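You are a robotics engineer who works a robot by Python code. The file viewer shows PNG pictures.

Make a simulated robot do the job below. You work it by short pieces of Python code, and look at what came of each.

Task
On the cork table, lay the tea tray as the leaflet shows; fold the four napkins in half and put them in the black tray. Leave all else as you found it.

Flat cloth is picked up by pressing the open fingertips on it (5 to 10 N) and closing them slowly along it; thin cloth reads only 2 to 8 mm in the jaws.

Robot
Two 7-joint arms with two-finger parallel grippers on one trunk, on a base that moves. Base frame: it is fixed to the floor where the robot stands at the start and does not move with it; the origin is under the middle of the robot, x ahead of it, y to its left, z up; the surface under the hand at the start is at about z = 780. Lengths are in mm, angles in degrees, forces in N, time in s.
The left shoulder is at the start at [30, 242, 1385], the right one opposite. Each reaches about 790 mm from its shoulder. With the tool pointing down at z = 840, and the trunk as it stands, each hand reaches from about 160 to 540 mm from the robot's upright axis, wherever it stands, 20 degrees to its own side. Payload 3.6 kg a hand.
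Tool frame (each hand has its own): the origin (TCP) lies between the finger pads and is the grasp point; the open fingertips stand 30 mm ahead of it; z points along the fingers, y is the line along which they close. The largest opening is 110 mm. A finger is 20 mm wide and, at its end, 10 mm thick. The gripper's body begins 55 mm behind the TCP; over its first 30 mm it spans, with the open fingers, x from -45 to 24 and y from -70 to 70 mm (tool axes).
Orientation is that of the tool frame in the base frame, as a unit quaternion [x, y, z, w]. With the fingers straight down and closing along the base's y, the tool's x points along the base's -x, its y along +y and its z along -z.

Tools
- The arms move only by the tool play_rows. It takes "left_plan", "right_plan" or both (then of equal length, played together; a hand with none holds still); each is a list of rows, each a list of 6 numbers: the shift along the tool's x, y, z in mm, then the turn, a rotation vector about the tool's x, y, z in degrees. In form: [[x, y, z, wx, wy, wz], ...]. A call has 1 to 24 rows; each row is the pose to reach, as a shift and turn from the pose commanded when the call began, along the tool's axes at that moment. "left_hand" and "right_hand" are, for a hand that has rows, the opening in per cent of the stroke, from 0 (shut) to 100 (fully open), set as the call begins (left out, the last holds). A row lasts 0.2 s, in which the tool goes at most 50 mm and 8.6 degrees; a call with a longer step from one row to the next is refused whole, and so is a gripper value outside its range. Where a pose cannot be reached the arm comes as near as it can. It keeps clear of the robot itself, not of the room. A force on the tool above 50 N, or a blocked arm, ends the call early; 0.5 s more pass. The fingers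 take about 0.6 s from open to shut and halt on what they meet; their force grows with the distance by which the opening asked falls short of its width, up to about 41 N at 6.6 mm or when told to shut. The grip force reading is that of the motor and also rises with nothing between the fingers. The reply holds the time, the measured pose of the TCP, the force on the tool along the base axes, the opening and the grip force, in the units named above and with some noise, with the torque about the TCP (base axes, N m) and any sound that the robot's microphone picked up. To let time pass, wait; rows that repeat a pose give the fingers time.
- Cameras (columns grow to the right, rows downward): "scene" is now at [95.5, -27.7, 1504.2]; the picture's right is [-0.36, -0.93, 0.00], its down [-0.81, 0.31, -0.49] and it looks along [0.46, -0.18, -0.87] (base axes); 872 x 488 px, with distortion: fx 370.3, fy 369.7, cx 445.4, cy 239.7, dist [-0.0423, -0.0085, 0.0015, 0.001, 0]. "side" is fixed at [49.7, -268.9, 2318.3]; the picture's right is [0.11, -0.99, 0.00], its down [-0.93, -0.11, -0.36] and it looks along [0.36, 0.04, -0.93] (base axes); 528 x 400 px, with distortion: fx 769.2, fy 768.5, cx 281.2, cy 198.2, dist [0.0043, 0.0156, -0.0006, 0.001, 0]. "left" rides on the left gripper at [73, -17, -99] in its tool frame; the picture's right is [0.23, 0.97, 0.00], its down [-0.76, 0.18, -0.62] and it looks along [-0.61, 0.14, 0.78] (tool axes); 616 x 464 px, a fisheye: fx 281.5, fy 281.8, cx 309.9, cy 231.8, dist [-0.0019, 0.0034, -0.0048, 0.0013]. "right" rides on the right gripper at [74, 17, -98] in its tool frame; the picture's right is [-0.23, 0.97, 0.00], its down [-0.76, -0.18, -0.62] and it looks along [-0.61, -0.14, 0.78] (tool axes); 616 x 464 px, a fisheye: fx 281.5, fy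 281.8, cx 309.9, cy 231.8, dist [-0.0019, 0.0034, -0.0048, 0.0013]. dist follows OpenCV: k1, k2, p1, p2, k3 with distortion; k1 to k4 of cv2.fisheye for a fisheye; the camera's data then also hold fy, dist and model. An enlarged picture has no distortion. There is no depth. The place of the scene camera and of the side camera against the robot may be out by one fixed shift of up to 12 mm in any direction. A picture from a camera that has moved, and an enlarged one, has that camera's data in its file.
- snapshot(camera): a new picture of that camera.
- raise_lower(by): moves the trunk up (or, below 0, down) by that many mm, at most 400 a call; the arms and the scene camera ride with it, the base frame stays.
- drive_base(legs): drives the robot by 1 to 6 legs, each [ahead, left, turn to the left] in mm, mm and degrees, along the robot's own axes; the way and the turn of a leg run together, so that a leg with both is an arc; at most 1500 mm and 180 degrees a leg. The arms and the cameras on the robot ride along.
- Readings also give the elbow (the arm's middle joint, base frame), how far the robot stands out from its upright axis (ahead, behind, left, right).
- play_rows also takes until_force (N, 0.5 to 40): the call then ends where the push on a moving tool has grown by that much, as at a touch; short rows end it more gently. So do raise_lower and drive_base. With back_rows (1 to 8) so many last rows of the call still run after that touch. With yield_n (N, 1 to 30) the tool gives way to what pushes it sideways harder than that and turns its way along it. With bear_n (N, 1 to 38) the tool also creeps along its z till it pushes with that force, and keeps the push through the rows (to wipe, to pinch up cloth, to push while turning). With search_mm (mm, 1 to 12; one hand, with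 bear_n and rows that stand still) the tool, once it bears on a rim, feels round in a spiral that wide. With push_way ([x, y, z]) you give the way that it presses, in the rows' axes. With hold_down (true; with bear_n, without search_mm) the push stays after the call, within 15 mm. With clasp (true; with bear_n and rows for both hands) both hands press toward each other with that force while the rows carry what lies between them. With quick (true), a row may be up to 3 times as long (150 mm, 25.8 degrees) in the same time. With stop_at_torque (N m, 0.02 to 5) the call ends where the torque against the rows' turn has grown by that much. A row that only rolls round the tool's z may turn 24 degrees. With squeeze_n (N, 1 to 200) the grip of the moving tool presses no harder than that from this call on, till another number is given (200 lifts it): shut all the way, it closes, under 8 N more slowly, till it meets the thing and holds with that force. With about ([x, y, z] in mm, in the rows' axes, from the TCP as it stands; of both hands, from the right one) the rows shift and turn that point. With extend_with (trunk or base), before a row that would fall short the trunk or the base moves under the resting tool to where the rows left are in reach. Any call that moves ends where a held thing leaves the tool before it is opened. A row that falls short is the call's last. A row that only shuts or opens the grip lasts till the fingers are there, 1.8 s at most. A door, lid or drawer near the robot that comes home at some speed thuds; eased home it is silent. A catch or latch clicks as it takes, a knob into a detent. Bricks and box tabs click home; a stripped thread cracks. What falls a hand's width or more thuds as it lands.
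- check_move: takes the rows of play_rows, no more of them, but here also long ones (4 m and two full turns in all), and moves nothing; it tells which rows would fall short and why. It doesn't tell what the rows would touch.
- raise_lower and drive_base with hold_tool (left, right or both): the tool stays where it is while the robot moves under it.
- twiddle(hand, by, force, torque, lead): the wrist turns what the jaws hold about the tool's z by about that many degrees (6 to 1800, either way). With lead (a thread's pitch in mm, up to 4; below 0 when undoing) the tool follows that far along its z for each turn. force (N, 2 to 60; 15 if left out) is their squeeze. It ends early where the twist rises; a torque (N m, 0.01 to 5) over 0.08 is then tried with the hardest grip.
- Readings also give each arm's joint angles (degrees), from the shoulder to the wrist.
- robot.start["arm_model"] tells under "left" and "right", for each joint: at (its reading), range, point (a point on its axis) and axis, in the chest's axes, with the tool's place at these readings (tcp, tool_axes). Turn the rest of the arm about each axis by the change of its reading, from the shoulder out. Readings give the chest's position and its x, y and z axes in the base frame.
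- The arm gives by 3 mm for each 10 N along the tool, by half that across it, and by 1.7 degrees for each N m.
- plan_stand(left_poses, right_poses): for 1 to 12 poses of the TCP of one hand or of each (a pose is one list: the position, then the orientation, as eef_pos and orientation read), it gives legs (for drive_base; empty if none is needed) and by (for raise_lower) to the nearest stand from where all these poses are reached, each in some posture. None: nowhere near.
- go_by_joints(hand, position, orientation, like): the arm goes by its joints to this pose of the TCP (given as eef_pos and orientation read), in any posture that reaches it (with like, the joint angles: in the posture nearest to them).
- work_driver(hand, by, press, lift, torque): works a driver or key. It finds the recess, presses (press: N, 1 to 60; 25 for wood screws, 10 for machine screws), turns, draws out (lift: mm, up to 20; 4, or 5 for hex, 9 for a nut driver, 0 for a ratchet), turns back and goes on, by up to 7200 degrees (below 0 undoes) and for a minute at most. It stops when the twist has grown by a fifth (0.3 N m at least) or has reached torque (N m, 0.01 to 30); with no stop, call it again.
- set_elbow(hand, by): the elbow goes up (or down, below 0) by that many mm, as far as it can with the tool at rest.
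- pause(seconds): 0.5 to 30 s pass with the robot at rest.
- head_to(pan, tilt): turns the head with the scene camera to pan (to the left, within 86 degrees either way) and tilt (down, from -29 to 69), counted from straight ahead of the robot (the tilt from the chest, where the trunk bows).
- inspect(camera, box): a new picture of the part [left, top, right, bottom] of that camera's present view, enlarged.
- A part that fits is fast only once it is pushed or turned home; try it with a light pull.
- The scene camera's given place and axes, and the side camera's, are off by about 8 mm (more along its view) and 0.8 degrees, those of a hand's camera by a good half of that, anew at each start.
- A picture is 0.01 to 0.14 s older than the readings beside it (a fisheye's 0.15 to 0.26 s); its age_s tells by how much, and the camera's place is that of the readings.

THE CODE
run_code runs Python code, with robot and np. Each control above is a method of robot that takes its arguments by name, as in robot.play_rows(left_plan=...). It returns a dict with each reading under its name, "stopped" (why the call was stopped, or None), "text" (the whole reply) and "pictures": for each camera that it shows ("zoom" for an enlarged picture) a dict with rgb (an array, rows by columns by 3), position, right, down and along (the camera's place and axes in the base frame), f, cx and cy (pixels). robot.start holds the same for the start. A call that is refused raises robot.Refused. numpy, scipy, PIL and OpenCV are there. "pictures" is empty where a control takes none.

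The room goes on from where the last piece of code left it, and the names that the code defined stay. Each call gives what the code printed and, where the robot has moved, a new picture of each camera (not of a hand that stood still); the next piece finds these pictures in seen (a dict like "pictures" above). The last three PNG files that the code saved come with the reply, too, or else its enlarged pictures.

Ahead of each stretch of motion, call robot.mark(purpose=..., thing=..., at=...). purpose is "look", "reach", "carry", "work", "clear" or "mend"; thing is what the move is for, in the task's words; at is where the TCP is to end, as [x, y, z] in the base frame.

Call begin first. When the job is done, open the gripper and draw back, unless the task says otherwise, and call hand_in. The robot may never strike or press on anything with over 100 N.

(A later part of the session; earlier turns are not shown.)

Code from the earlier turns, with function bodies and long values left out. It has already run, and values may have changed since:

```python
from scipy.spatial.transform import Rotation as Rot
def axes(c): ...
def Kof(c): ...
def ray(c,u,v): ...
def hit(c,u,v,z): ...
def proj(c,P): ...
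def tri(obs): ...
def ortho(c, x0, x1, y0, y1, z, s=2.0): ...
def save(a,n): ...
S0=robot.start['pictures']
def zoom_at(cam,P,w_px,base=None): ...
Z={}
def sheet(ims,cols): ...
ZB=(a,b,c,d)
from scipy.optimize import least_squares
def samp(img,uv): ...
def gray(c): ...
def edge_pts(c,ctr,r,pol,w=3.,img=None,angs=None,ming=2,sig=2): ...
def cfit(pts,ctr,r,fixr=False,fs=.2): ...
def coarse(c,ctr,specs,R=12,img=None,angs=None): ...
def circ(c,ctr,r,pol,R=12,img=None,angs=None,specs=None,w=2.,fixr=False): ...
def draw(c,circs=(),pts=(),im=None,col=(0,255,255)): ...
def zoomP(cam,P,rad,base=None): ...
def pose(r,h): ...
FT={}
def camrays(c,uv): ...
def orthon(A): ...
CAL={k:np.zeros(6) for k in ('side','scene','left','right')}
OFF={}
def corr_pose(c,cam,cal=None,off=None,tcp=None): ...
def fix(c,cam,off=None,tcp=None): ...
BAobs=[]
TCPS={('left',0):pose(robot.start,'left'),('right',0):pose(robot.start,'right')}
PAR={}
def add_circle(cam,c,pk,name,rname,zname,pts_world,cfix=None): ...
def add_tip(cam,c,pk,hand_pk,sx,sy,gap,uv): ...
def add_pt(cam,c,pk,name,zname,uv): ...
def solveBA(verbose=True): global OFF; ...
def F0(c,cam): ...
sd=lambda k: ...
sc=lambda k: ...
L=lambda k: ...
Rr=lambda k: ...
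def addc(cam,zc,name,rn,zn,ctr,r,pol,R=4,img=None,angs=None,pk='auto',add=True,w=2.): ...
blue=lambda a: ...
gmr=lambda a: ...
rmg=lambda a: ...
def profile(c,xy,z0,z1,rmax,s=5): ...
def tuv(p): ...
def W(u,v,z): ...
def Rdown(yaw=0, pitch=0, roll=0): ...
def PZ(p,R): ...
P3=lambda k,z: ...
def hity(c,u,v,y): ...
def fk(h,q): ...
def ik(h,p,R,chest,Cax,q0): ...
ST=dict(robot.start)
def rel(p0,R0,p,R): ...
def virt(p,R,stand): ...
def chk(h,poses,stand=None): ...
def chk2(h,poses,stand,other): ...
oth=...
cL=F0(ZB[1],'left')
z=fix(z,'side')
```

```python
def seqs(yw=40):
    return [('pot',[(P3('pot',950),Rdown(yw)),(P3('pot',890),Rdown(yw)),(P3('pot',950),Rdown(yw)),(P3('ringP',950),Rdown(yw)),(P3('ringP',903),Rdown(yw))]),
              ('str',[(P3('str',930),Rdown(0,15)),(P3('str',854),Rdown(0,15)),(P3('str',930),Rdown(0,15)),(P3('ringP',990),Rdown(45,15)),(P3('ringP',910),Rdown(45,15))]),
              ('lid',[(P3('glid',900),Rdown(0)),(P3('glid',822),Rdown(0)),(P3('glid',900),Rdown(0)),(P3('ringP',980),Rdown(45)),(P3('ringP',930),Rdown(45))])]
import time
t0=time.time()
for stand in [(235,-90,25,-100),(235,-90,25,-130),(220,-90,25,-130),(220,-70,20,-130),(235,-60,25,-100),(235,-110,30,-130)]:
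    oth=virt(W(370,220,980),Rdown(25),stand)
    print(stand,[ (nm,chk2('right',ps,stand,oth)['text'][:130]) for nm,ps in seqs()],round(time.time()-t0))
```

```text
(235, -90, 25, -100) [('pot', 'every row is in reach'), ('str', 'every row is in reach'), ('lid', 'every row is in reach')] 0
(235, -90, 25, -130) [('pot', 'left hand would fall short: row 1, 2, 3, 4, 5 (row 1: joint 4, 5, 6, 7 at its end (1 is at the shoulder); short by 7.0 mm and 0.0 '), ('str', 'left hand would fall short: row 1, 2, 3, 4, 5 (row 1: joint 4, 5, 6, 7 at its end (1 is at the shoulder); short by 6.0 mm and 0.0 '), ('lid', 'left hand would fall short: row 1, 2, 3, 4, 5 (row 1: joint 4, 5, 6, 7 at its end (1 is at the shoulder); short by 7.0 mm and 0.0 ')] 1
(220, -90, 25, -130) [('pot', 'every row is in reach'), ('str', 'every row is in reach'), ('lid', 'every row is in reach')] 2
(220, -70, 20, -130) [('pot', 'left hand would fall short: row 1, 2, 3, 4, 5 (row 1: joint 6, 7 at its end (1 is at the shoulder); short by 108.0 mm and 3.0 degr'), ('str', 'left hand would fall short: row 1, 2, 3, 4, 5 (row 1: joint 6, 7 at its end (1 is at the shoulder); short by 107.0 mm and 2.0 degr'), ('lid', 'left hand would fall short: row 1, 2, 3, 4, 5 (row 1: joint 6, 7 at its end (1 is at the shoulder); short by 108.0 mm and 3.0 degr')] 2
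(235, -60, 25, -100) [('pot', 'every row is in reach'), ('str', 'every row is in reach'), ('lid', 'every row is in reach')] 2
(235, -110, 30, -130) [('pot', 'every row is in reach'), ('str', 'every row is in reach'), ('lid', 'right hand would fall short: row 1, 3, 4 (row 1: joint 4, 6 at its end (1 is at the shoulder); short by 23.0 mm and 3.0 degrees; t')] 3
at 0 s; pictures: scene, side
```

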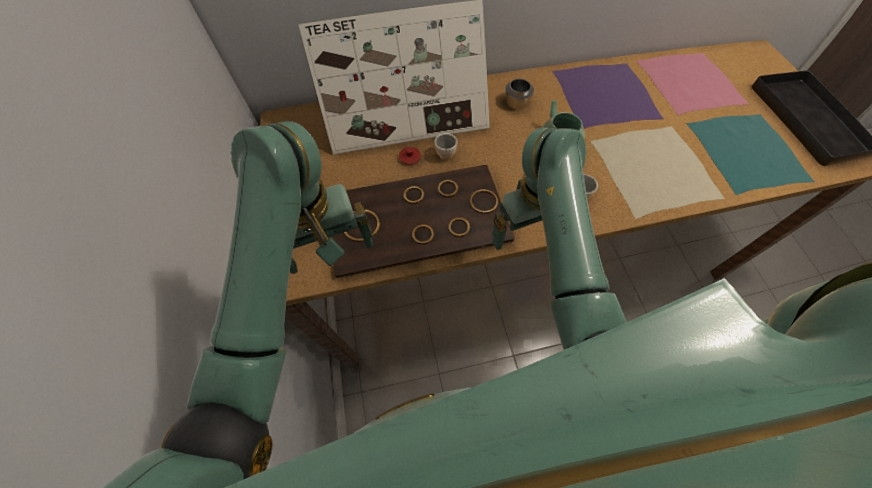

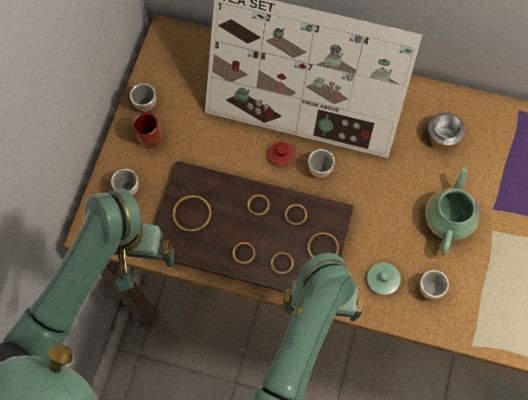

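```python
from scipy.spatial.transform import Slerp
def upd(r):
    global ST
    for k,v in r.items():
        if k not in('pictures','text'): ST[k]=v
    return r
def show(r=None,hands=('left','right')):
    if r is not None and r.get('stopped'): print('STOPPED:',r['stopped'])
    if r is not None:
        for ln in r['text'].split('\n'):
            if not any(ln.startswith(k) for k in ('time_s','left_','right_','trunk tr','robot x','stands out','chest','head pan')) and ln.strip(): print('  >',ln[:300])
    for h in hands:
        p,R=pose(ST,h); z=R.apply([0,0,1]); y=R.apply([0,1,0])
        print(h,'xyz',p,'uv',tuv(p)[:2],'yaw %.1f tilt %.1f'%(np.degrees(np.arctan2(-y[0],y[1]))+8.5,np.degrees(np.arccos(min(1,-z[2])))),'F',ST[h+'_ft_force'],'T',ST[h+'_torque'],'gap',ST[h+'_finger_gap'],'gf',ST[h+'_grasp_force'],'\n   q',ST[h+'_joint angles'],'elbow',tuv(ST[h+'_elbow']))
    print('t',ST['time_s'],'base',ST['robot x, y, heading'],'chest',ST['chest position'])
def drive_to(u,v,hd,**kw):
    x,y,h=ST['robot x, y, heading']; D=W(u,v,0)-[x,y,0]; th=hd-8.5-h
    a=Rot.from_euler('z',-(h+th/2),degrees=True).apply(D)/np.sinc(th/360)
    return upd(robot.drive_base(legs=[[float(a[0]),float(a[1]),float(th)]],**kw))
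def dense(p0,R0,wps,blend=30):
    # polyline with rounded corners; returns points, rotations
    P=[np.array(p0,float)]+[np.array(w[0],float) for w in wps]; Rs=[R0]+[w[1] for w in wps]
    sl=Slerp(np.arange(len(P)),Rot.concatenate(Rs)); n=len(P)-1
    lin=lambda t:P[min(int(t),n-1)]+(t-min(int(t),n-1))*(P[min(int(t),n-1)+1]-P[min(int(t),n-1)])
    ts=np.linspace(0,n,n*200+1); X=np.array([lin(t) for t in ts])
    for i in range(1,n):
        la=np.linalg.norm(P[i]-P[i-1]); lb=np.linalg.norm(P[i+1]-P[i])
        bl=wps[i-1][2] if len(wps[i-1])>2 else blend
        if min(la,lb)<1e-6 or bl<=0: continue
        a=min(bl/la,.5); b=min(bl/lb,.5); A=lin(i-a); B=lin(i+b); m=(ts>i-a)&(ts<i+b); s=((ts[m]-(i-a))/(a+b))[:,None]
        X[m]=(1-s)**2*A+2*s*(1-s)*P[i]+s*s*B
    return X,sl(ts)
def plan(h,wps,v=40,w=7.5,blend=30,n=None,start=None):
    p0,R0=start or pose(ST,h); X,Rs=dense(p0,R0,wps,blend)
    ds=np.maximum(np.linalg.norm(np.diff(X,axis=0),axis=1)/v,np.degrees((Rs[:-1].inv()*Rs[1:]).magnitude())/w)+1e-9
    s=np.r_[0,np.cumsum(ds)]; L=s[-1]
    if n is None: n=max(int(np.ceil(L+1.0)),1) if L>0.6 else 1
    k=np.arange(n)+.5; sp=np.minimum(1,np.minimum(k+.25,n-k)/1.5); c=np.cumsum(sp)/sp.sum()*L
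    idx=np.interp(c,s,np.arange(len(s))); out=[]
    for f in idx:
        i=min(int(f),len(s)-2); a=f-i; out.append((X[i]*(1-a)+X[i+1]*a,Rs[i]*Rot.from_rotvec(a*(Rs[i].inv()*Rs[i+1]).as_rotvec())))
    return out
def rows_of(h,poses):
    p0,R0=pose(ST,h); return [rel(p0,R0,p,R) for p,R in poses]
def move(left=None,right=None,v=40,w=7.5,blend=30,check=True,dry=False,hold=0,**kw):
    hs={h:x for h,x in(('left',left),('right',right)) if x is not None}
    n=max(len(plan(h,x,v,w,blend)) for h,x in hs.items()); args={}
    for h,x in hs.items():
        rw=rows_of(h,plan(h,x,v,w,blend,n)); args[h+'_plan']=rw+[rw[-1]]*hold
    assert n+hold<=24,n
    if check or dry:
        t=robot.check_move(**args)['text']
        if dry: print(n,t); return
        assert t.startswith('every row'),t
    return upd(robot.play_rows(**args,**kw))
def mark(purpose,thing,at): robot.mark(purpose=purpose,thing=thing,at=[float(round(a,1)) for a in at])
mark('reach','teapot',P3('pot',891))
r=drive_to(225,-80,25); show(r)
```

```text
left xyz [ 586.8   48.1 1012.9] uv [573.2 134.3] yaw 24.8 tilt 0.6 F [-0.2, 0.3, 0.1] T [-0.03, -0.02, 0.0] gap 110.2 gf 0.1 
   q [25.3, -5.4, -31.1, 91.2, 124.9, 152.4, 150.2] elbow [ 303.4  174.9 1111.9]
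right xyz [ 648.5 -290.2  917.6] uv [ 684.3 -191.2] yaw 25.1 tilt 0.6 F [-0.4, 0.0, 0.3] T [0.0, -0.04, 0.0] gap 110.2 gf 0.0 
   q [7.0, -1.4, 11.0, 96.9, 131.6, 128.4, 122.6] elbow [ 407.1 -259.7 1077. ]
t 4.4 base [211.5, -110.1, 16.6] chest [221.0, -108.9, 1385.4]
at 4 s; pictures: scene, right, left, side
```

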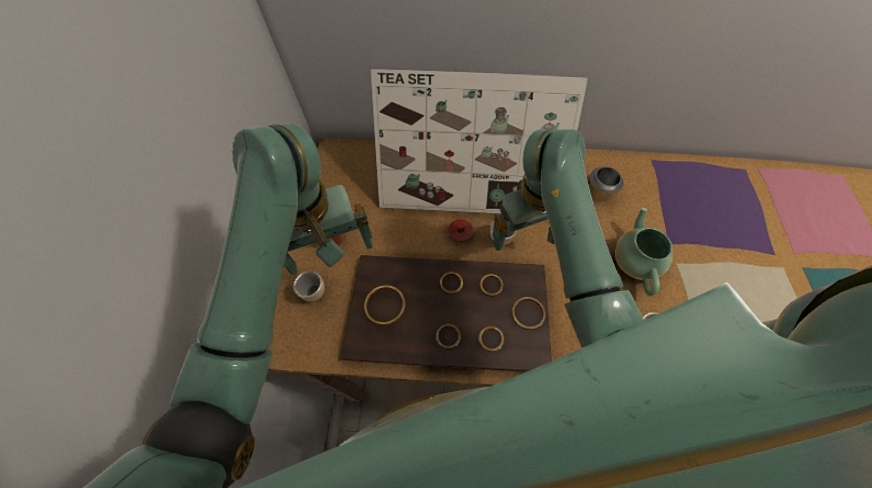

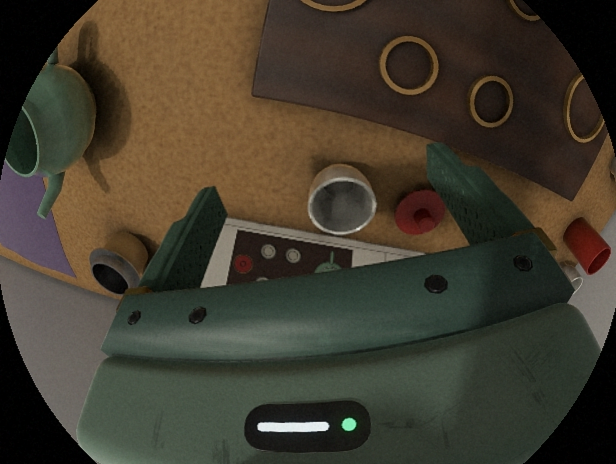

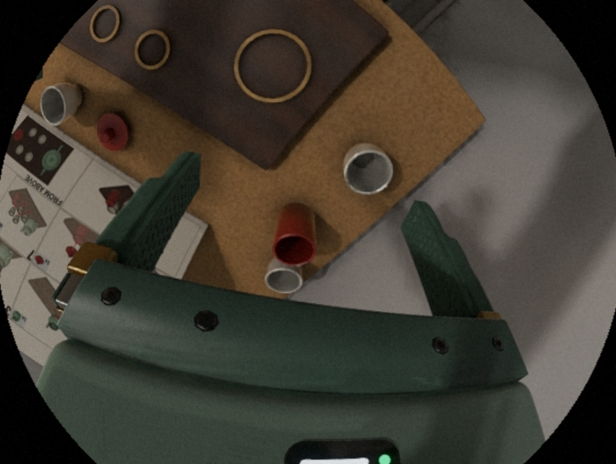

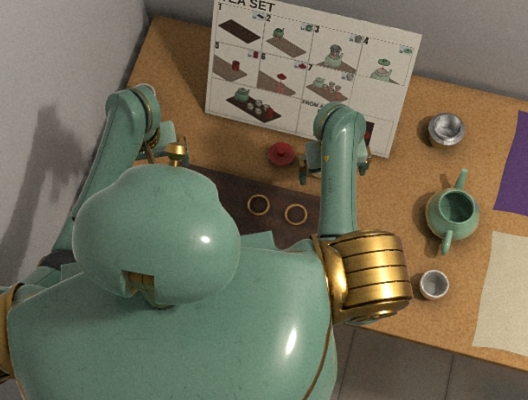

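```python
ringimg=lambda a:a[...,0]-a[...,2]*.5
FEAT={'ringP':('r_Po','z_ring',-1,ringimg),'ringC':('r_Co','z_ring',-1,ringimg)}
for k in('FL','FR','NL','NR'): FEAT['ring'+k]=('r_So','z_ring',-1,ringimg)
for k in('cupN','cupM','cupR','cupF'): FEAT[k]=('r_cup','z_cup',-1,blue)
FEAT['pot']=('r_poti','z_pot',1,lambda a:a[...,1]); FEAT['str']=('r_stri','z_str',0,None); FEAT['glid']=('r_glid','z_glid',-1,blue)
NPK=[0]
def newpk(h):
    NPK[0]+=1; pk=(h,NPK[0]); TCPS[pk]=pose(ST,h); OFF[pk]=np.zeros(6); return pk
def zoomC(cam,P,rad,snap,pk=None):
    return zoomP(cam,P,rad,fix(snap,cam,OFF[pk] if pk else None,TCPS[pk][0] if pk else None))
def observe(cam,names,pk=None,R=5,add=True):
    snap=robot.snapshot(camera=cam)['pictures'][cam]; out={}
    for k in names:
        rn,zn,pol,img=FEAT[k]; P=np.r_[PAR[k],PAR[zn]]; z=zoomC(cam,P,PAR[rn][0]+14,snap,pk)
        out[k]=(z,addc(cam,z,k,rn,zn,P,PAR[rn][0],pol,R,img,pk=pk,add=add))
    return out
ims=[]; pl=newpk('left'); pr=newpk('right')
oR=observe('right',['ringFL','ringFR','cupM','pot','str'],pr); oL=observe('left',['ringP','ringFL','cupN','cupM'],pl); oS=observe('scene',['ringP','ringC','ringNL','ringFR','pot','str','cupN'])
save(sheet(ims,6),'a.png')
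snapR=robot.snapshot(camera='right')['pictures']['right']; snapL=robot.snapshot(camera='left')['pictures']['left']
zp=zoomC('right',P3('pot',850),45,snapR,pr); zc=zoomC('left',P3('caddy',830),55,snapL,pl); zc2=zoomC('right',P3('caddy',830),55,snapR,pr); zr=zoomC('left',[729,-175.5,795],40,snapL,pl)
FX=lambda z,pk:fix(z,pk[0],OFF[pk],TCPS[pk][0])
save(sheet([profile(FX(zp,pr),PAR['pot'],800,900,65,6),profile(FX(zc2,pr),PAR['caddy'],770,880,50,5),zc['rgb'],profile(FX(zr,pl),[729,-175.5],750,830,40,7)],2),'b.png')
```

```text
right ringFL r_So [ 601.3 -145.4  800.2] 23.2 90
right ringFR r_So [ 589.2 -225.6  800.2] 23.2 90
right cupM r_cup [ 704.6 -266.   825.8] 27.7 89
right pot r_poti [ 619.1 -543.3  865.9] 33.4 64
right str r_stri [ 811.6 -524.1  836.8] 26.5 83
left ringP r_Po [565.5  -7.9 800.2] 40.1 90
left ringFL r_So [ 599.9 -144.1  800.2] 23.4 90
left cupN r_cup [611.1 139.1 825.8] 27.7 85
left cupM r_cup [ 703.4 -266.4  825.8] 27.9 87
scene ringP r_Po [566.7  -8.6 800.2] 40.0 89
scene ringC r_Co [ 524.7 -287.9  800.2] 32.1 90
scene ringNL r_So [ 493.7 -128.   800.2] 23.2 90
scene ringFR r_So [ 589.4 -224.5  800.2] 23.2 90
scene pot r_poti [ 619.4 -543.2  865.9] 33.6 90
scene str r_stri [ 812.1 -523.4  836.8] 26.6 90
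scene cupN r_cup [612.  138.5 825.8] 27.7 84
at 4 s; pictures: b.png
```

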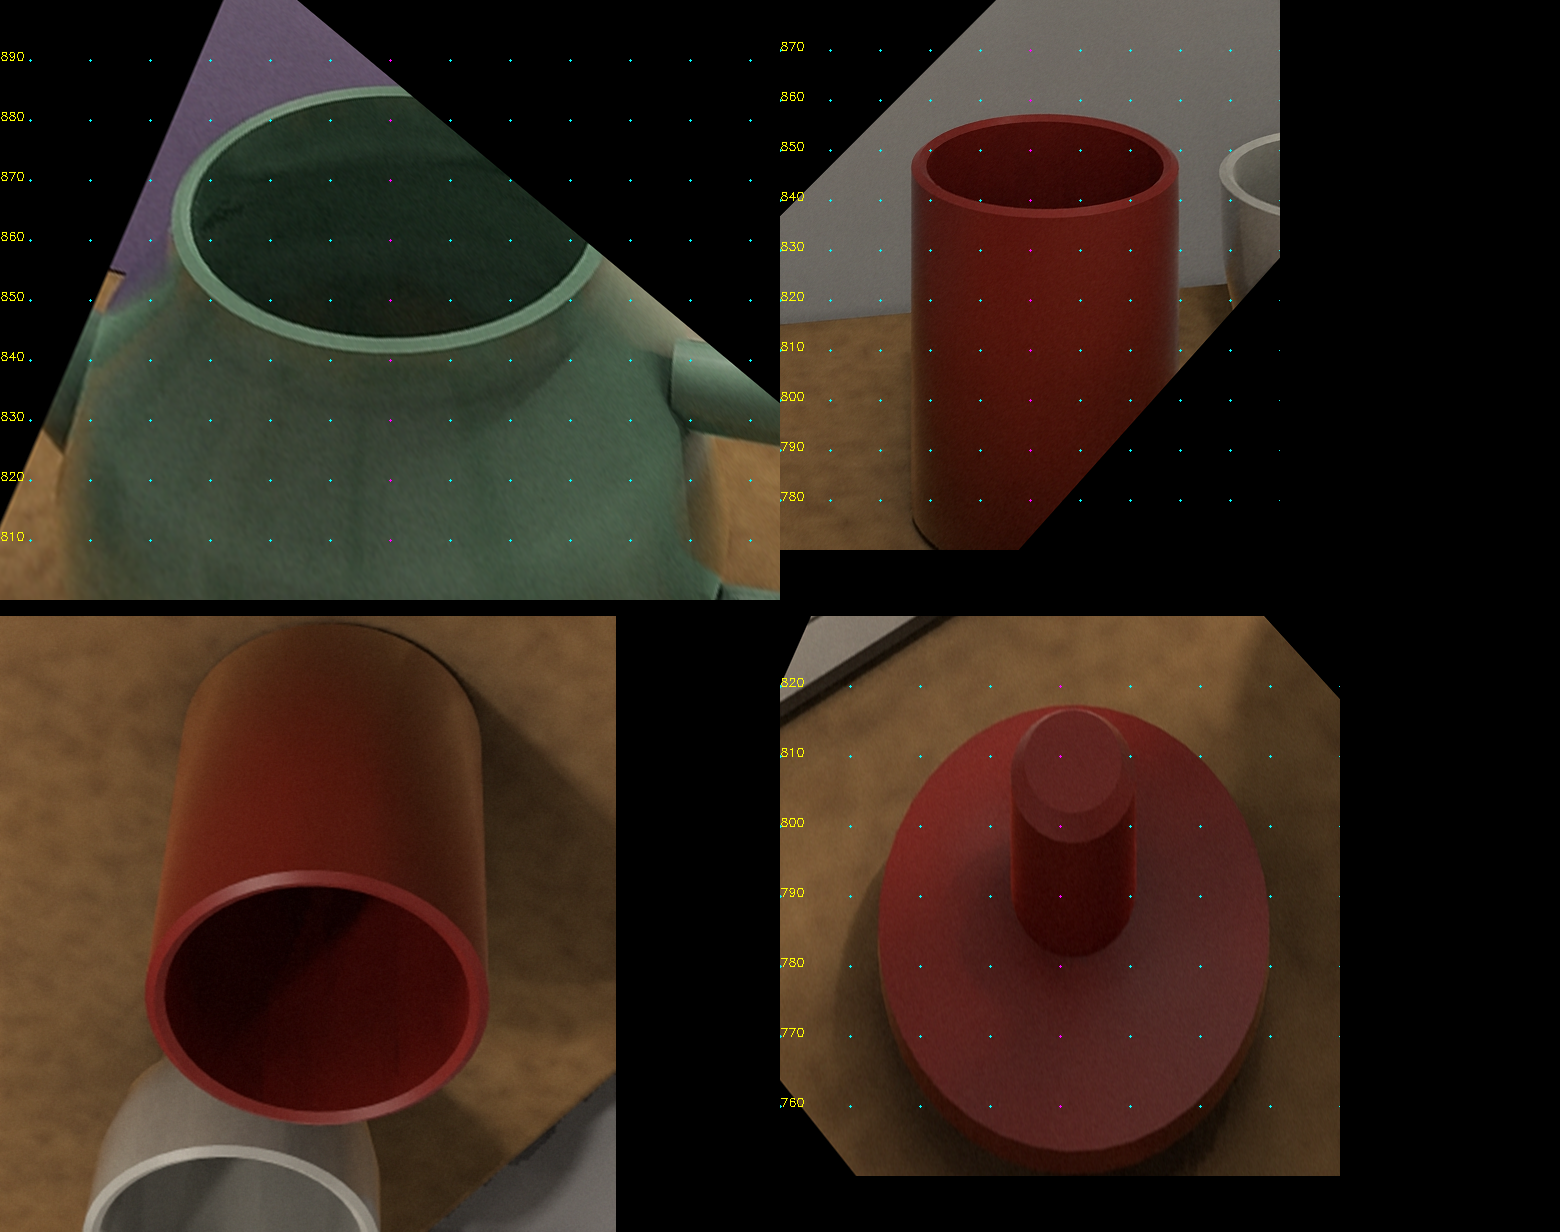

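```python
def scenepk():
    NPK[0]+=1; pk=('scene',NPK[0]); TCPS[pk]=(np.array(ST['chest position'],float),Rot.identity()); OFF[pk]=np.zeros(6); return pk
ps=scenepk()
for i in range(len(BAobs)-7,len(BAobs)):
    o=list(BAobs[i]); assert o[0]=='scene'; o[2]=ps; BAobs[i]=tuple(o)
ims=[]; del PAR['caddy']
red=lambda a:a[...,0]
addc('left',zc,'caddy','r_cadi','z_cad',[736,114.5,847.5],23.7,1,3,red,pk=pl)
addc('right',zc2,'caddy','r_cadi','z_cad',[736,114.5,847.5],23.7,1,4,red,pk=pr)
addc('side',Z['side','caddy'],'caddy','r_cadi','z_cad',[736,114.5,847.5],23.7,1,3,red,pk=None)
ngr=lambda a:-a[...,1]
zr2=zoomC('right',[729,-175.5,795],40,snapR,pr)
for cam,z,pk in [('left',zr,pl),('right',zr2,pr),('side',Z['side','rlid'],None),('scene',Z['scene','cupM'],None)]:
    addc(cam,z,'rlid','r_rlid','z_rlid',[729.5,-176,788],27.7,-1,4,lambda a:a[...,0]-1.6*a[...,1],pk=pk)
FEAT['caddy']=('r_cadi','z_cad',1,red); FEAT['rlid']=('r_rlid','z_rlid',-1,lambda a:a[...,0]-1.6*a[...,1])
solveBA(); save(sheet(ims,4),'a.png')
move(left=[(W(400,215,1005),Rdown(25))],right=[(W(684,-260,1000),Rdown(30)),(P3('pot',1040),Rdown(35))],dry=True)
ch=np.array(ST['chest position']); Cx=np.array(ST['chest axes'])
q,e,pts=ik('left',W(400,215,1005),Rdown(25),ch,Cx,np.array(ST['left_joint angles'])); print(q,e,tuv(pts[3]))
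```

```text
left caddy r_cadi [736.  113.4 847.5] 23.6 86
right caddy r_cadi [736.6 111.6 847.5] 23.5 74
side caddy r_cadi [736.8 114.6 847.5] 23.7 83
left rlid r_rlid [ 728.1 -177.3  788. ] 27.9 72
right rlid r_rlid [ 728.2 -178.3  788. ] 28.5 69
side rlid r_rlid [ 728.8 -175.5  788. ] 27.9 86
scene rlid r_rlid [ 728.6 -175.4  788. ] 28.2 74
side [-10.73  12.86   9.28   0.18  -0.12  -0.11]
scene [-2.1   1.81  8.46 -0.15  0.08  0.6 ]
left [-0.2  -2.93 10.   -0.5   0.48 -0.53]
right [-4.26  4.07  8.15 -0.46 -0.2  -0.56]
('left', 0) [ 0.36 -2.1   0.33  0.15 -0.2   0.12]
('right', 0) [ 0.27  0.47  0.93 -0.   -0.12 -0.08]
('left', 1) [ 0.67 -0.94 -0.2   0.13  0.01  0.13]
('right', 2) [-0.4   1.73  0.31 -0.02  0.02 -0.03]
('scene', 3) [-0.74  0.7  -0.1   0.02 -0.01  0.01]
{'r_Po': [40.0], 'ringP': [566.2, -8.1], 'r_Pi': [35.9], 'r_Co': [32.1], 'ringC': [524.0, -287.2], 'r_Ci': [28.0], 'r_So': [23.2], 'ringFL': [600.8, -143.6], 'r_Si': [19.2], 'ringFR': [588.7, -223.9], 'ringNL': [493.1, -127.3], 'ringNR': [481.0, -207.6], 'z_ring': [800.2], 'fw': [9.7], 'cupN': [611.5, 138.9], 'r_cup': [27.7], 'z_cup': [825.9], 'cupM': [704.1, -264.4], 'cupR': [466.3, -512.6], 'cupF': [816.9, 137.9], 'pot': [618.7, -542.5], 'r_poti': [33.6], 'z_pot': [865.8], 'str': [811.2, -522.8], 'r_stri': [26.6], 'z_str': [836.8], 'glid': [476.1, -415.9], 'r_glid': [33.7], 'z_glid': [788.3], 'caddy': [736.6, 113.7], 'r_cadi': [23.6], 'z_cad': [847.3], 'rlid': [728.6, -176.2], 'r_rlid': [28.1], 'z_rlid': [787.5]}
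[('right', ('rlid', 'r_rlid', 'z_rlid'), 1.3)]
9 every row is in reach
[  1.7  20.6 -24.  127.1 130.9 159.6 145.2] 0.0015444911450606517 [ 133.4  253.2 1088.8]
at 4 s; pictures: scene, side, a.png
```

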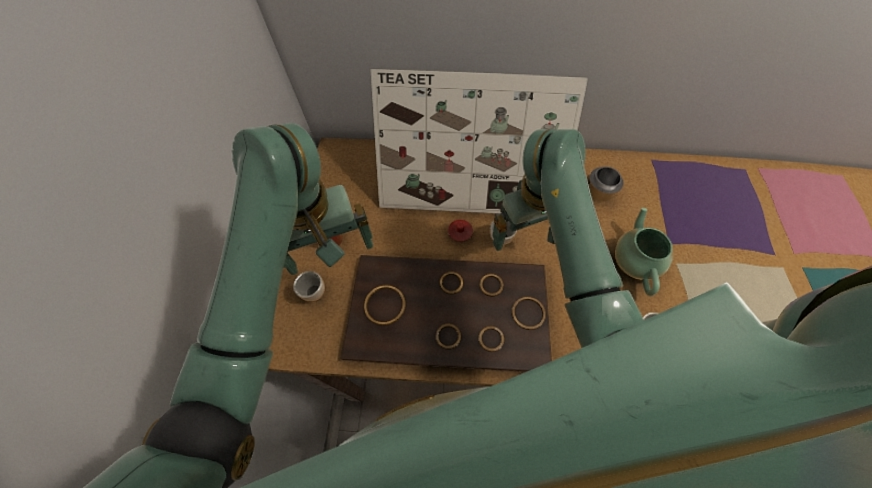

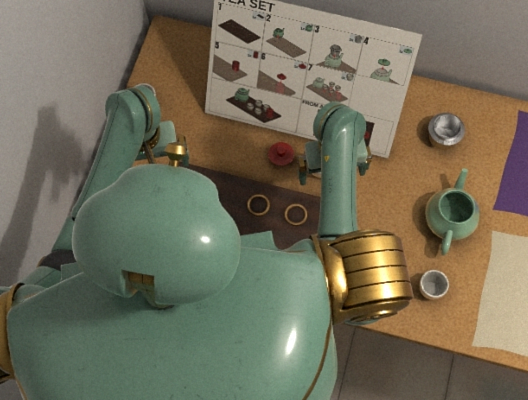

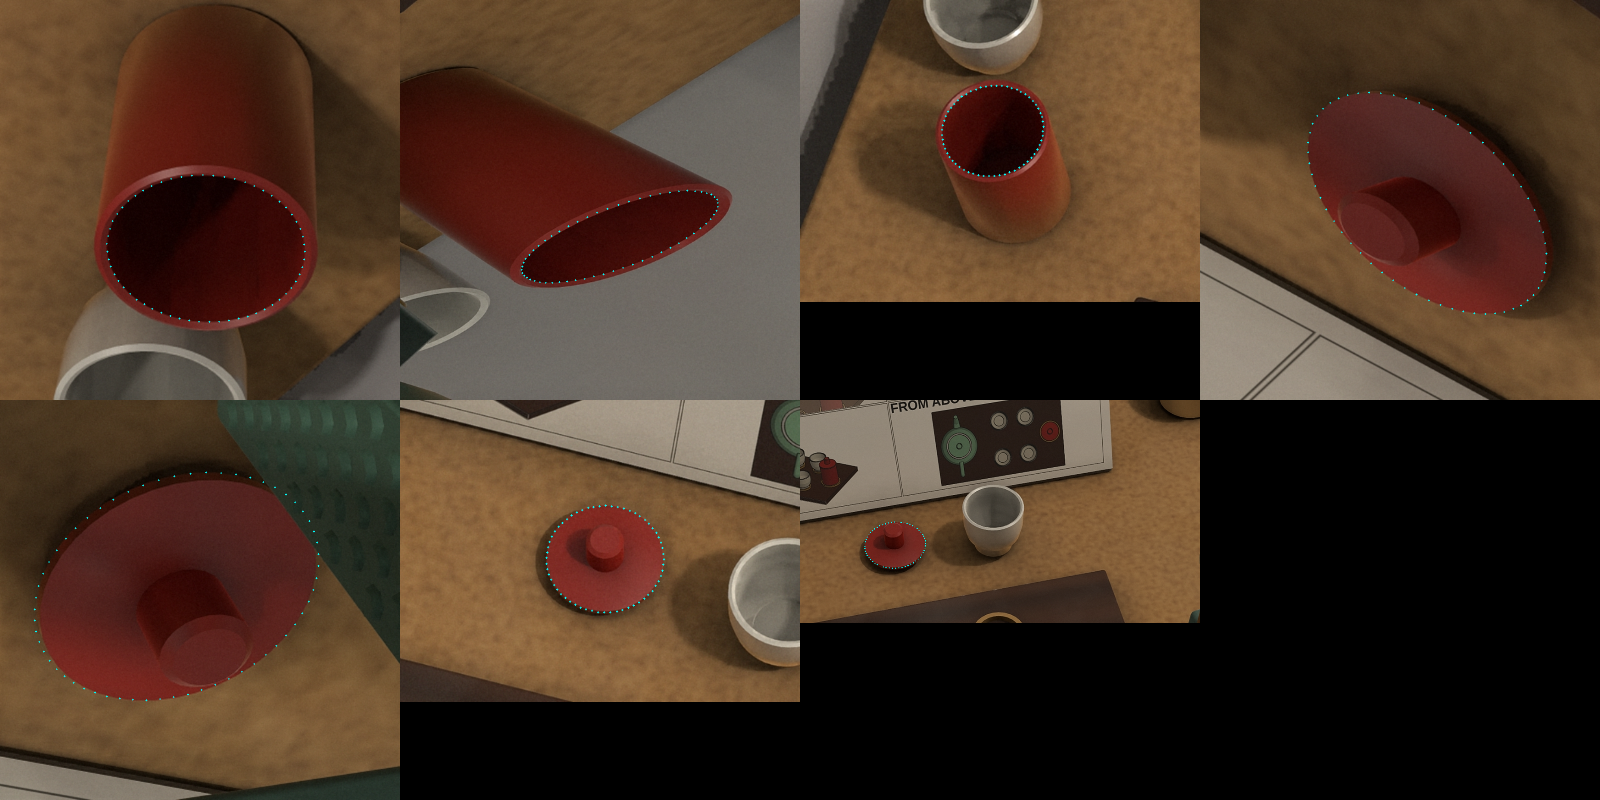

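```python
BAobs[:]=[o for o in BAobs if not(o[0]=='right' and o[4][0]=='rlid')]
for u,v,z,pt,yw in [(400,215,985,15,25),(370,215,975,15,25),(370,215,960,0,25),(390,230,985,10,45),(380,200,985,15,60),(400,230,985,20,40)]:
    q,e,pts=ik('left',W(u,v,z),Rdown(yw,pt),ch,Cx,np.array(ST['left_joint angles'])); print(u,v,z,pt,q,round(e),tuv(pts[3]),tuv(pts[5]))
```

```text
400 215 985 15 [-14.6   7.2 -14.7 131.3 135.5 123.5 153.1] 0 [  82.8  156.1 1079.1] [ 355.4  194.3 1168.5]
370 215 975 15 [-21.6   6.9 -11.8 133.9 138.8 117.  154.1] 0 [  49.8  140.4 1088.5] [ 325.4  194.3 1158.5]
370 215 960 0 [-11.1  11.5 -14.7 125.4 132.7 141.9 144.4] 0 [  90.9  185.4 1079.1] [ 369.9  215.  1149.9]
390 230 985 10 [-12.2   4.9 -11.8 129.7 125.3 135.9 160.5] 0 [  99.3  151.5 1075.9] [ 366.6  206.7 1172. ]
380 200 985 15 [-21.8 -15.  -10.3 132.  112.6 119.3 170. ] 0 [ 102.5   35.4 1098.3] [ 355.3  157.5 1168.5]
400 230 985 20 [-16.8   5.2 -14.2 131.5 131.4 116.6 168.9] 0 [  76.9  141.2 1080.6] [ 350.2  188.3 1163.5]
at 4 s; pictures: none, as the robot has not moved
```

```python
mark('reach','teapot',P3('pot',935))
r=move(left=[(W(370,215,975),Rdown(25,8))],right=[(W(684,-260,1000),Rdown(30)),(P3('pot',1035),Rdown(35))],v=45,blend=80,right_hand=82); show(r)
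assert not r['stopped'] and tuv(ST['left_elbow'])[1]<270
r=upd(robot.raise_lower(by=-100)); show(r); print(ST['chest axes'])
```

```text
> left joints allow a turn about the tool's z of: [360.0, -30.0]
  > right joints allow a turn about the tool's z of: [100.0, -270.0]
left xyz [397.4 158.  974.6] uv [369.7 215. ] yaw 24.9 tilt 8.1 F [0.1, 0.1, 0.2] T [-0.02, 0.01, 0.01] gap 110.2 gf 0.0 
   q [-16.8, 7.8, -12.1, 131.8, 133.7, 131.3, 146.8] elbow [  71.8  155.3 1081.9]
right xyz [ 618.9 -542.7 1034.8] uv [ 692.3 -445.3] yaw 34.7 tilt 0.2 F [0.0, 0.1, 0.2] T [-0.01, 0.0, 0.0] gap 90.1 gf 0.0 
   q [-6.8, 32.1, 34.6, 106.7, 151.6, 151.3, 87.5] elbow [ 418.5 -454.2 1128.8]
t 6.5 base [211.5, -110.1, 16.6] chest [221.9, -108.6, 1385.4]
left xyz [397.5 157.7 875.3] uv [369.8 214.7] yaw 24.9 tilt 8.1 F [0.1, 0.1, 0.0] T [-0.02, 0.0, 0.01] gap 110.2 gf 0.1 
   q [-17.4, 7.7, -12.2, 134.2, 133.3, 130.4, 147.2] elbow [ 70.9 154.1 985. ]
right xyz [ 619.  -543.1  935.3] uv [ 692.5 -445.6] yaw 34.7 tilt 0.3 F [-0.2, 0.0, 0.1] T [-0.01, -0.01, 0.0] gap 90.1 gf 0.0 
   q [-2.7, 26.9, 39.4, 108.9, 133.7, 164.7, 69.1] elbow [ 427.8 -425.3 1013.1]
t 8.2 base [211.5, -110.1, 16.6] chest [237.1, -104.3, 1285.3]
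[[0.9563, 0.2829, -0.0735], [-0.2837, 0.9589, 0.0001], [0.0705, 0.0208, 0.9973]]
at 8 s; pictures: scene, right, left, side
```

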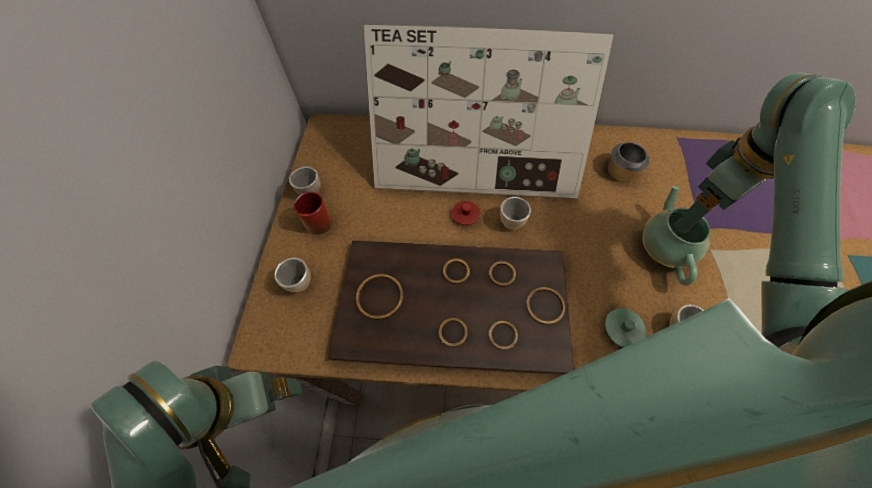

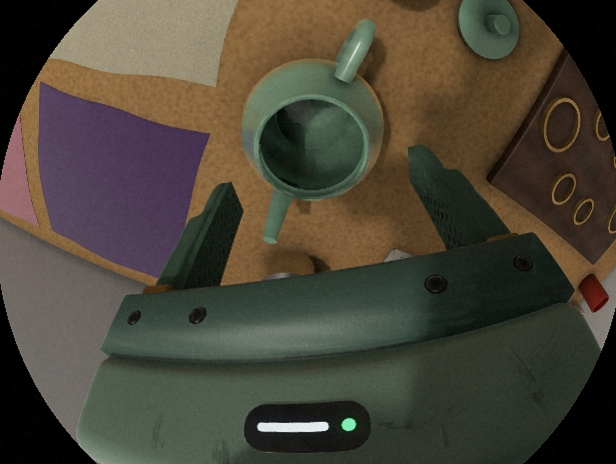

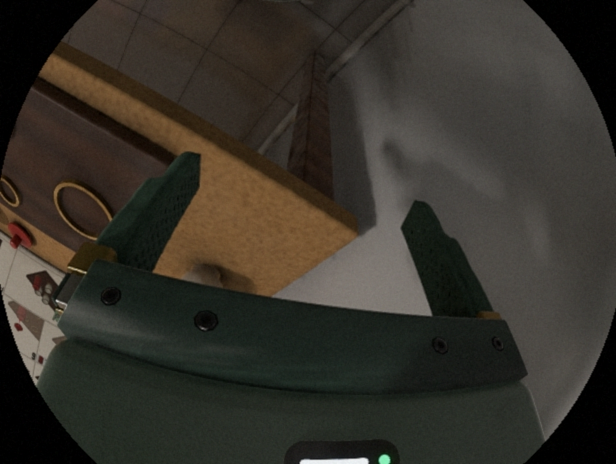

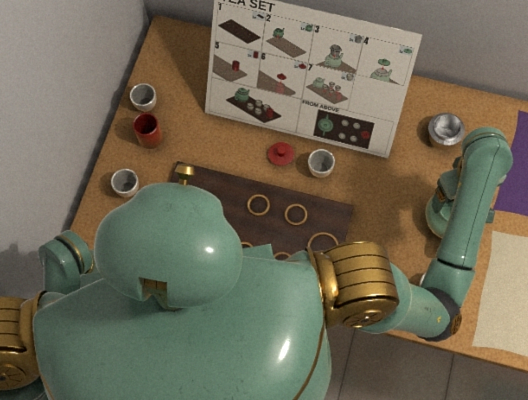

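```python
ims=[]; pr=newpk('right'); ps=scenepk()
oR=observe('right',['pot','glid','ringC'],pr); oS=observe('scene',['ringP','ringC','ringNL','glid','str','caddy','cupN'],ps)
p,R=pose(ST,'right'); snapR=robot.snapshot(camera='right')['pictures']['right']; g=ST['right_finger_gap']; im2=[]
for s in (1,-1):
    z=zoomC('right',p+R.apply([0,s*(g/2+3),24]),20,snapR); FT['r2',s]=z
    im2.append(draw(fix(z,'right'),pts=[p+R.apply([x,s*g/2,30]) for x in(-9.7,9.7)]))
save(sheet(ims,5),'a.png'); save(sheet(im2,2),'b.png')
```

```text
right pot r_poti [ 620.7 -546.7  865.8] 33.7 86
right glid r_glid [ 477.7 -418.9  788.3] 33.9 83
right ringC r_Co [ 526.1 -289.3  800.2] 32.4 90
scene ringP r_Po [566.8  -9.1 800.2] 39.9 87
scene ringC r_Co [ 524.7 -287.8  800.2] 32.0 90
scene ringNL r_So [ 493.9 -128.1  800.2] 23.2 90
scene glid r_glid [ 476.8 -416.5  788.3] 33.6 73
scene str r_stri [ 811.4 -523.1  836.8] 26.5 90
scene caddy r_cadi [736.9 112.5 847.3] 23.7 85
scene cupN r_cup [612.  137.6 825.9] 27.7 85
at 8 s; pictures: a.png, b.png
```

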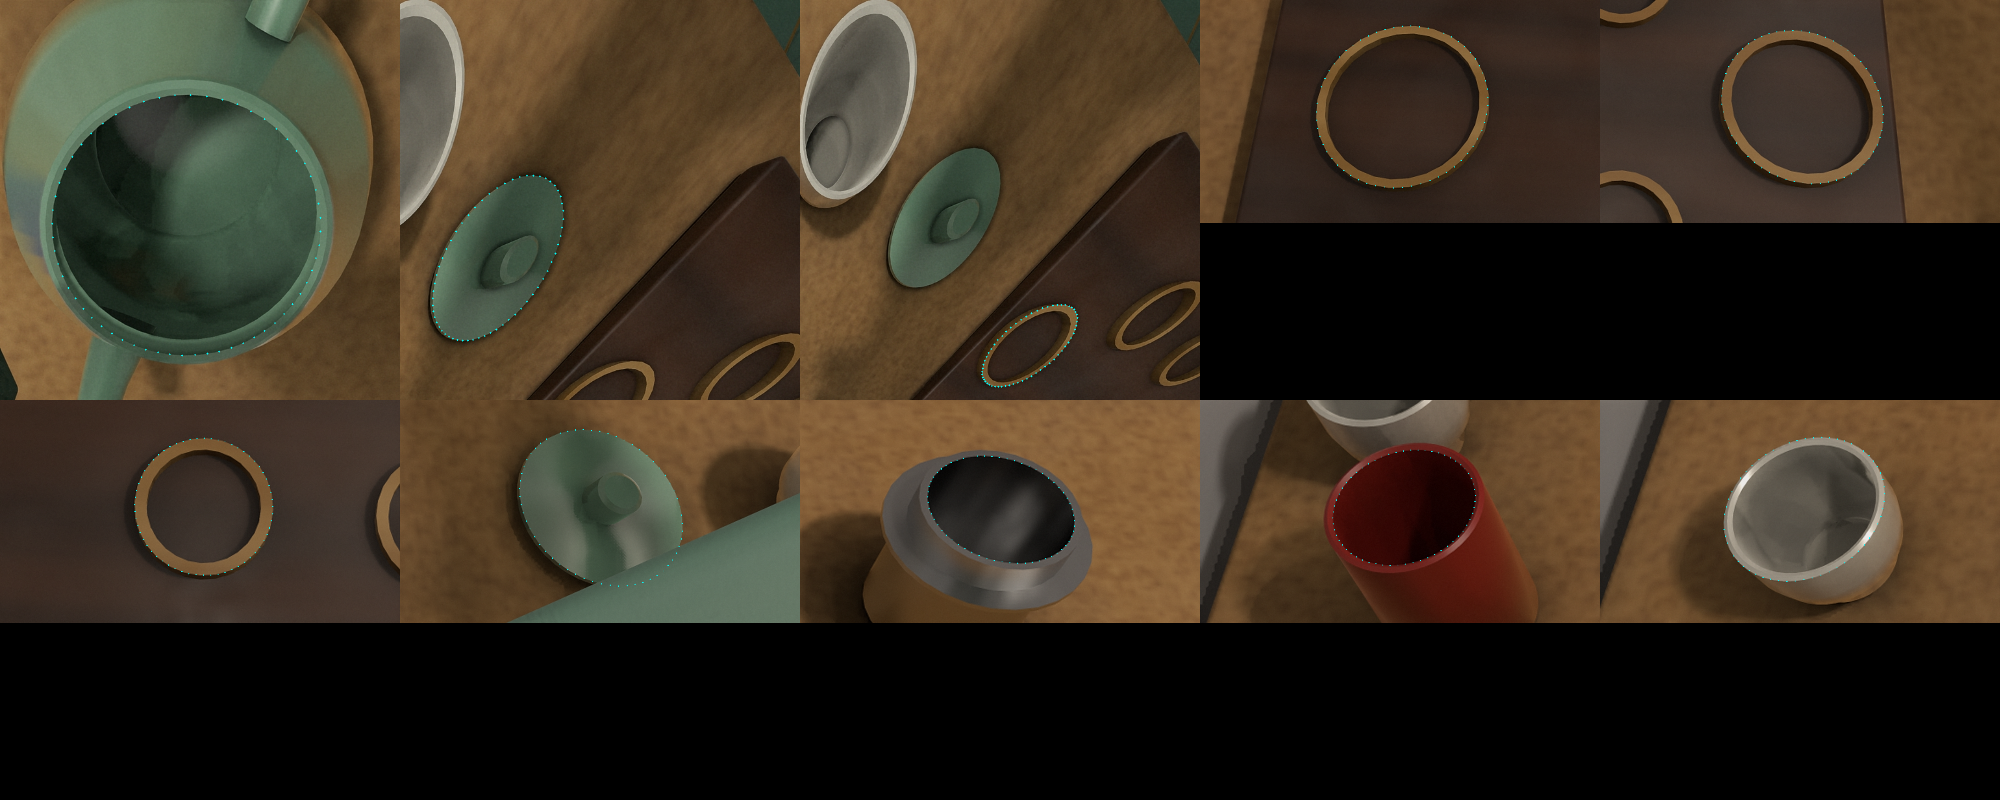

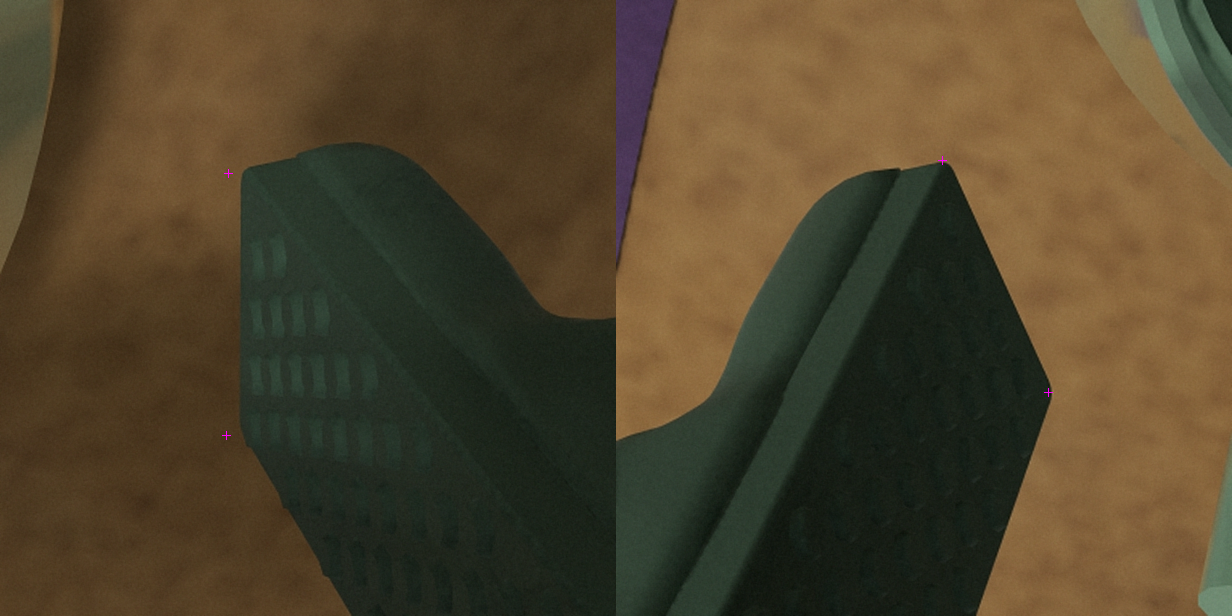

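```python
add_tip('right',FT['r2',1],pr,pr,1,1,g,(241,169)); add_tip('right',FT['r2',1],pr,pr,-1,1,g,(240,433))
add_tip('right',FT['r2',-1],pr,pr,1,-1,g,(949-616,160)); add_tip('right',FT['r2',-1],pr,pr,-1,-1,g,(1053-616,393))
PAR['go']=np.array([0.])
def solveBA(verbose=True):
    for k in TCPS: OFF.setdefault(k,np.zeros(6))
    used={o[2] for o in BAobs}|{o[4][0] for o in BAobs if o[3]=='tip'}
    blocks=[('c',k,CAL[k]) for k in CAL]+[('o',k,OFF[k]) for k in OFF if k in used]+[('p',k,PAR[k]) for k in PAR]
    x0=np.concatenate([b[2] for b in blocks]); idx=np.cumsum([0]+[len(b[2]) for b in blocks])
    def un(x):
        D={'c':{},'o':{},'p':{}}
        for n,b in enumerate(blocks): D[b[0]][b[1]]=x[idx[n]:idx[n+1]]
        return D
    def res(x,split=False):
        D=un(x); out=[]; cache={}
        for cam,c,pk,kind,nm,rays in BAobs:
            key=(cam,pk,tuple(c['position']),tuple(c['along']))
            if key not in cache: cache[key]=corr_pose(c,cam,D['c'][cam],D['o'][pk] if pk else None,TCPS[pk][0] if pk else None)
            p,A=cache[key]; d=rays@A
            if kind=='circ':
                z=D['p'][nm[2]][0]; P=p+d*((z-p[2])/d[:,2:3]); cc=D['p'][nm[0]]
                out.append((np.hypot(P[:,0]-cc[0],P[:,1]-cc[1])-D['p'][nm[1]][0])*np.abs(d[:,2])**.5/.4)
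            else:
                if kind=='tip':
                    hp,sx,sy,gap=nm; t,R=TCPS[hp]; o=D['o'][hp]
                    P=t+o[:3]+Rot.from_rotvec(np.radians(o[3:])).apply(R.apply([sx*D['p']['fw'][0],sy*(gap+D['p']['go'][0])/2,30])); sg=.2 if cam==hp[0] else .5
                else: P=np.r_[D['p'][nm[0]],D['p'][nm[1]]]; sg=.4
                v=P-p; out.append((v-d[0]*(v@d[0]))/sg)
        if split: return out
        for k,v in D['c'].items(): out.append(v/(np.array([8,8,10,.7,.7,.7]) if k in('side','scene') else np.array([4,4,5,.45,.45,.45])))
        for k,v in D['o'].items(): out.append(v/(np.array([2.5,2.5,2.5,.3,.3,.3]) if k[0]!='scene' else np.array([1,1,1,.1,.1,.1])))
        out.append((D['p']['fw']-10)/.2); out.append(D['p']['go']/2)
        return np.concatenate(out)
    s=least_squares(res,x0,loss='soft_l1',f_scale=2.,max_nfev=12); D=un(s.x)
    CAL.update(D['c']); OFF.update(D['o']); PAR.update(D['p'])
    if verbose:
        with np.printoptions(precision=2):
            for k in CAL: print(k,CAL[k])
            for k in D['o']: print(k,OFF[k])
            print({k:np.round(v,1).tolist() for k,v in PAR.items()})
            print([(o[0],o[4],round(float(np.sqrt((e**2).mean())),1)) for o,e in zip(BAobs,res(s.x,True)) if np.sqrt((e**2).mean())>.8])
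solveBA()
```

```text
side [-9.94 13.25  4.19  0.21 -0.12 -0.04]
scene [-2.04  1.97  6.1  -0.13  0.09  0.68]
left [-0.21 -2.82  8.9  -0.51  0.47 -0.53]
right [-4.44  4.28  7.34 -0.44 -0.25 -0.55]
('left', 0) [ 0.87 -1.54  0.19  0.15 -0.18  0.05]
('right', 0) [ 0.12 -0.03  0.7   0.04 -0.12 -0.1 ]
('left', 1) [ 1.61 -0.6  -0.33  0.14 -0.02  0.07]
('right', 2) [ 0.27  0.97  0.04  0.02  0.01 -0.06]
('scene', 3) [ 0.03  0.48  0.01  0.01 -0.01  0.02]
('right', 4) [-1.69  3.1  -0.69 -0.19 -0.06  0.07]
('scene', 5) [-0.37  0.49  0.31  0.01 -0.04  0.01]
{'r_Po': [40.1], 'ringP': [566.9, -8.0], 'r_Pi': [36.0], 'r_Co': [32.2], 'ringC': [524.2, -288.0], 'r_Ci': [28.1], 'r_So': [23.3], 'ringFL': [601.5, -144.0], 'r_Si': [19.2], 'ringFR': [589.2, -224.6], 'ringNL': [493.4, -127.5], 'ringNR': [481.1, -208.1], 'z_ring': [800.0], 'fw': [9.8], 'cupN': [612.5, 139.5], 'r_cup': [27.8], 'z_cup': [825.7], 'cupM': [704.9, -265.4], 'cupR': [466.0, -514.1], 'cupF': [818.7, 138.3], 'pot': [618.8, -544.3], 'r_poti': [33.7], 'z_pot': [865.8], 'str': [812.1, -524.7], 'r_stri': [26.6], 'z_str': [836.7], 'glid': [475.9, -417.1], 'r_glid': [33.8], 'z_glid': [788.0], 'caddy': [738.1, 114.1], 'r_cadi': [23.7], 'z_cad': [847.2], 'rlid': [729.6, -176.8], 'r_rlid': [28.1], 'z_rlid': [787.5], 'go': [0.9]}
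[('right', (('right', 0), 1, 1, 110.2), 1.3), ('right', (('right', 0), -1, 1, 110.2), 0.9), ('right', (('right', 0), -1, -1, 110.2), 0.9), ('right', (('right', 4), 1, 1, 90.1), 1.1), ('right', (('right', 4), -1, 1, 90.1), 1.3), ('right', (('right', 4), 1, -1, 90.1), 0.9)]
at 8 s; pictures: none, as the robot has not moved
```

```python
offR=OFF[pr][:3].copy()
tgt=P3('pot',889.6)-offR
mark('reach','teapot',tgt)
r=move(right=[(tgt+[0,0,18],Rdown(35)),(tgt,Rdown(35))],v=22,blend=8); show(r,['right'])
def where(h,k,z=None,R=4,r=None,pol=None,img=None,angs=None,guess=None,w=2.,fixr=False):
    # the feature as the hand's camera sees it, in the arm's told frame
    rn,zn,pol0,img0=FEAT[k]; z=PAR[zn][0] if z is None else z; r=PAR[rn][0] if r is None else r
    P=np.r_[(PAR[k] if guess is None else guess)[:2],z]
    snap=robot.snapshot(camera=h)['pictures'][h]; c=fix(zoomC(h,P,r+10,snap),h); f=img or img0
    o=circ(c,P,r,pol0 if pol is None else pol,R,None if f is None else f(c['rgb'].astype(float)),angs,w=w,fixr=fixr)
    a=draw(c,[(o[0],o[1])]); ims.append(a); p,Rr_=pose(ST,h)
    zz=c['position'][2]+(z-c['position'][2])*r/o[1]; P2=c['position']+(o[0]-c['position'])*r/o[1]
    print(h,k,'at',o[0],'r %.2f (%.2f) n %d'%(o[1],r,o[3].sum()),'| by size',P2,'| from TCP',o[0]-p)
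    return o[0],P2
ims=[]; a,b=where('right','pot',z=866.5,guess=tgt); save(sheet(ims,1),'a.png')
```

```text
> right joints allow a turn about the tool's z of: [130.0, -270.0]
right xyz [ 620.5 -546.4  889.9] uv [ 694.4 -448.7] yaw 35.3 tilt 0.3 F [-0.1, -0.1, 0.3] T [0.01, -0.01, 0.0] gap 90.1 gf 0.1 
   q [3.3, 16.5, 44.7, 103.1, 131.7, 150.3, 67.4] elbow [ 430.6 -370.5  989.9]
t 9.3 base [211.5, -110.1, 16.6] chest [237.6, -104.2, 1285.2]
right pot at [ 620.  -547.3  866.5] r 33.49 (33.67) n 55 | by size [ 620.3 -547.2  865.9] | from TCP [ -0.5  -0.9 -23.4]
at 9 s; pictures: scene, right, side, a.png
```

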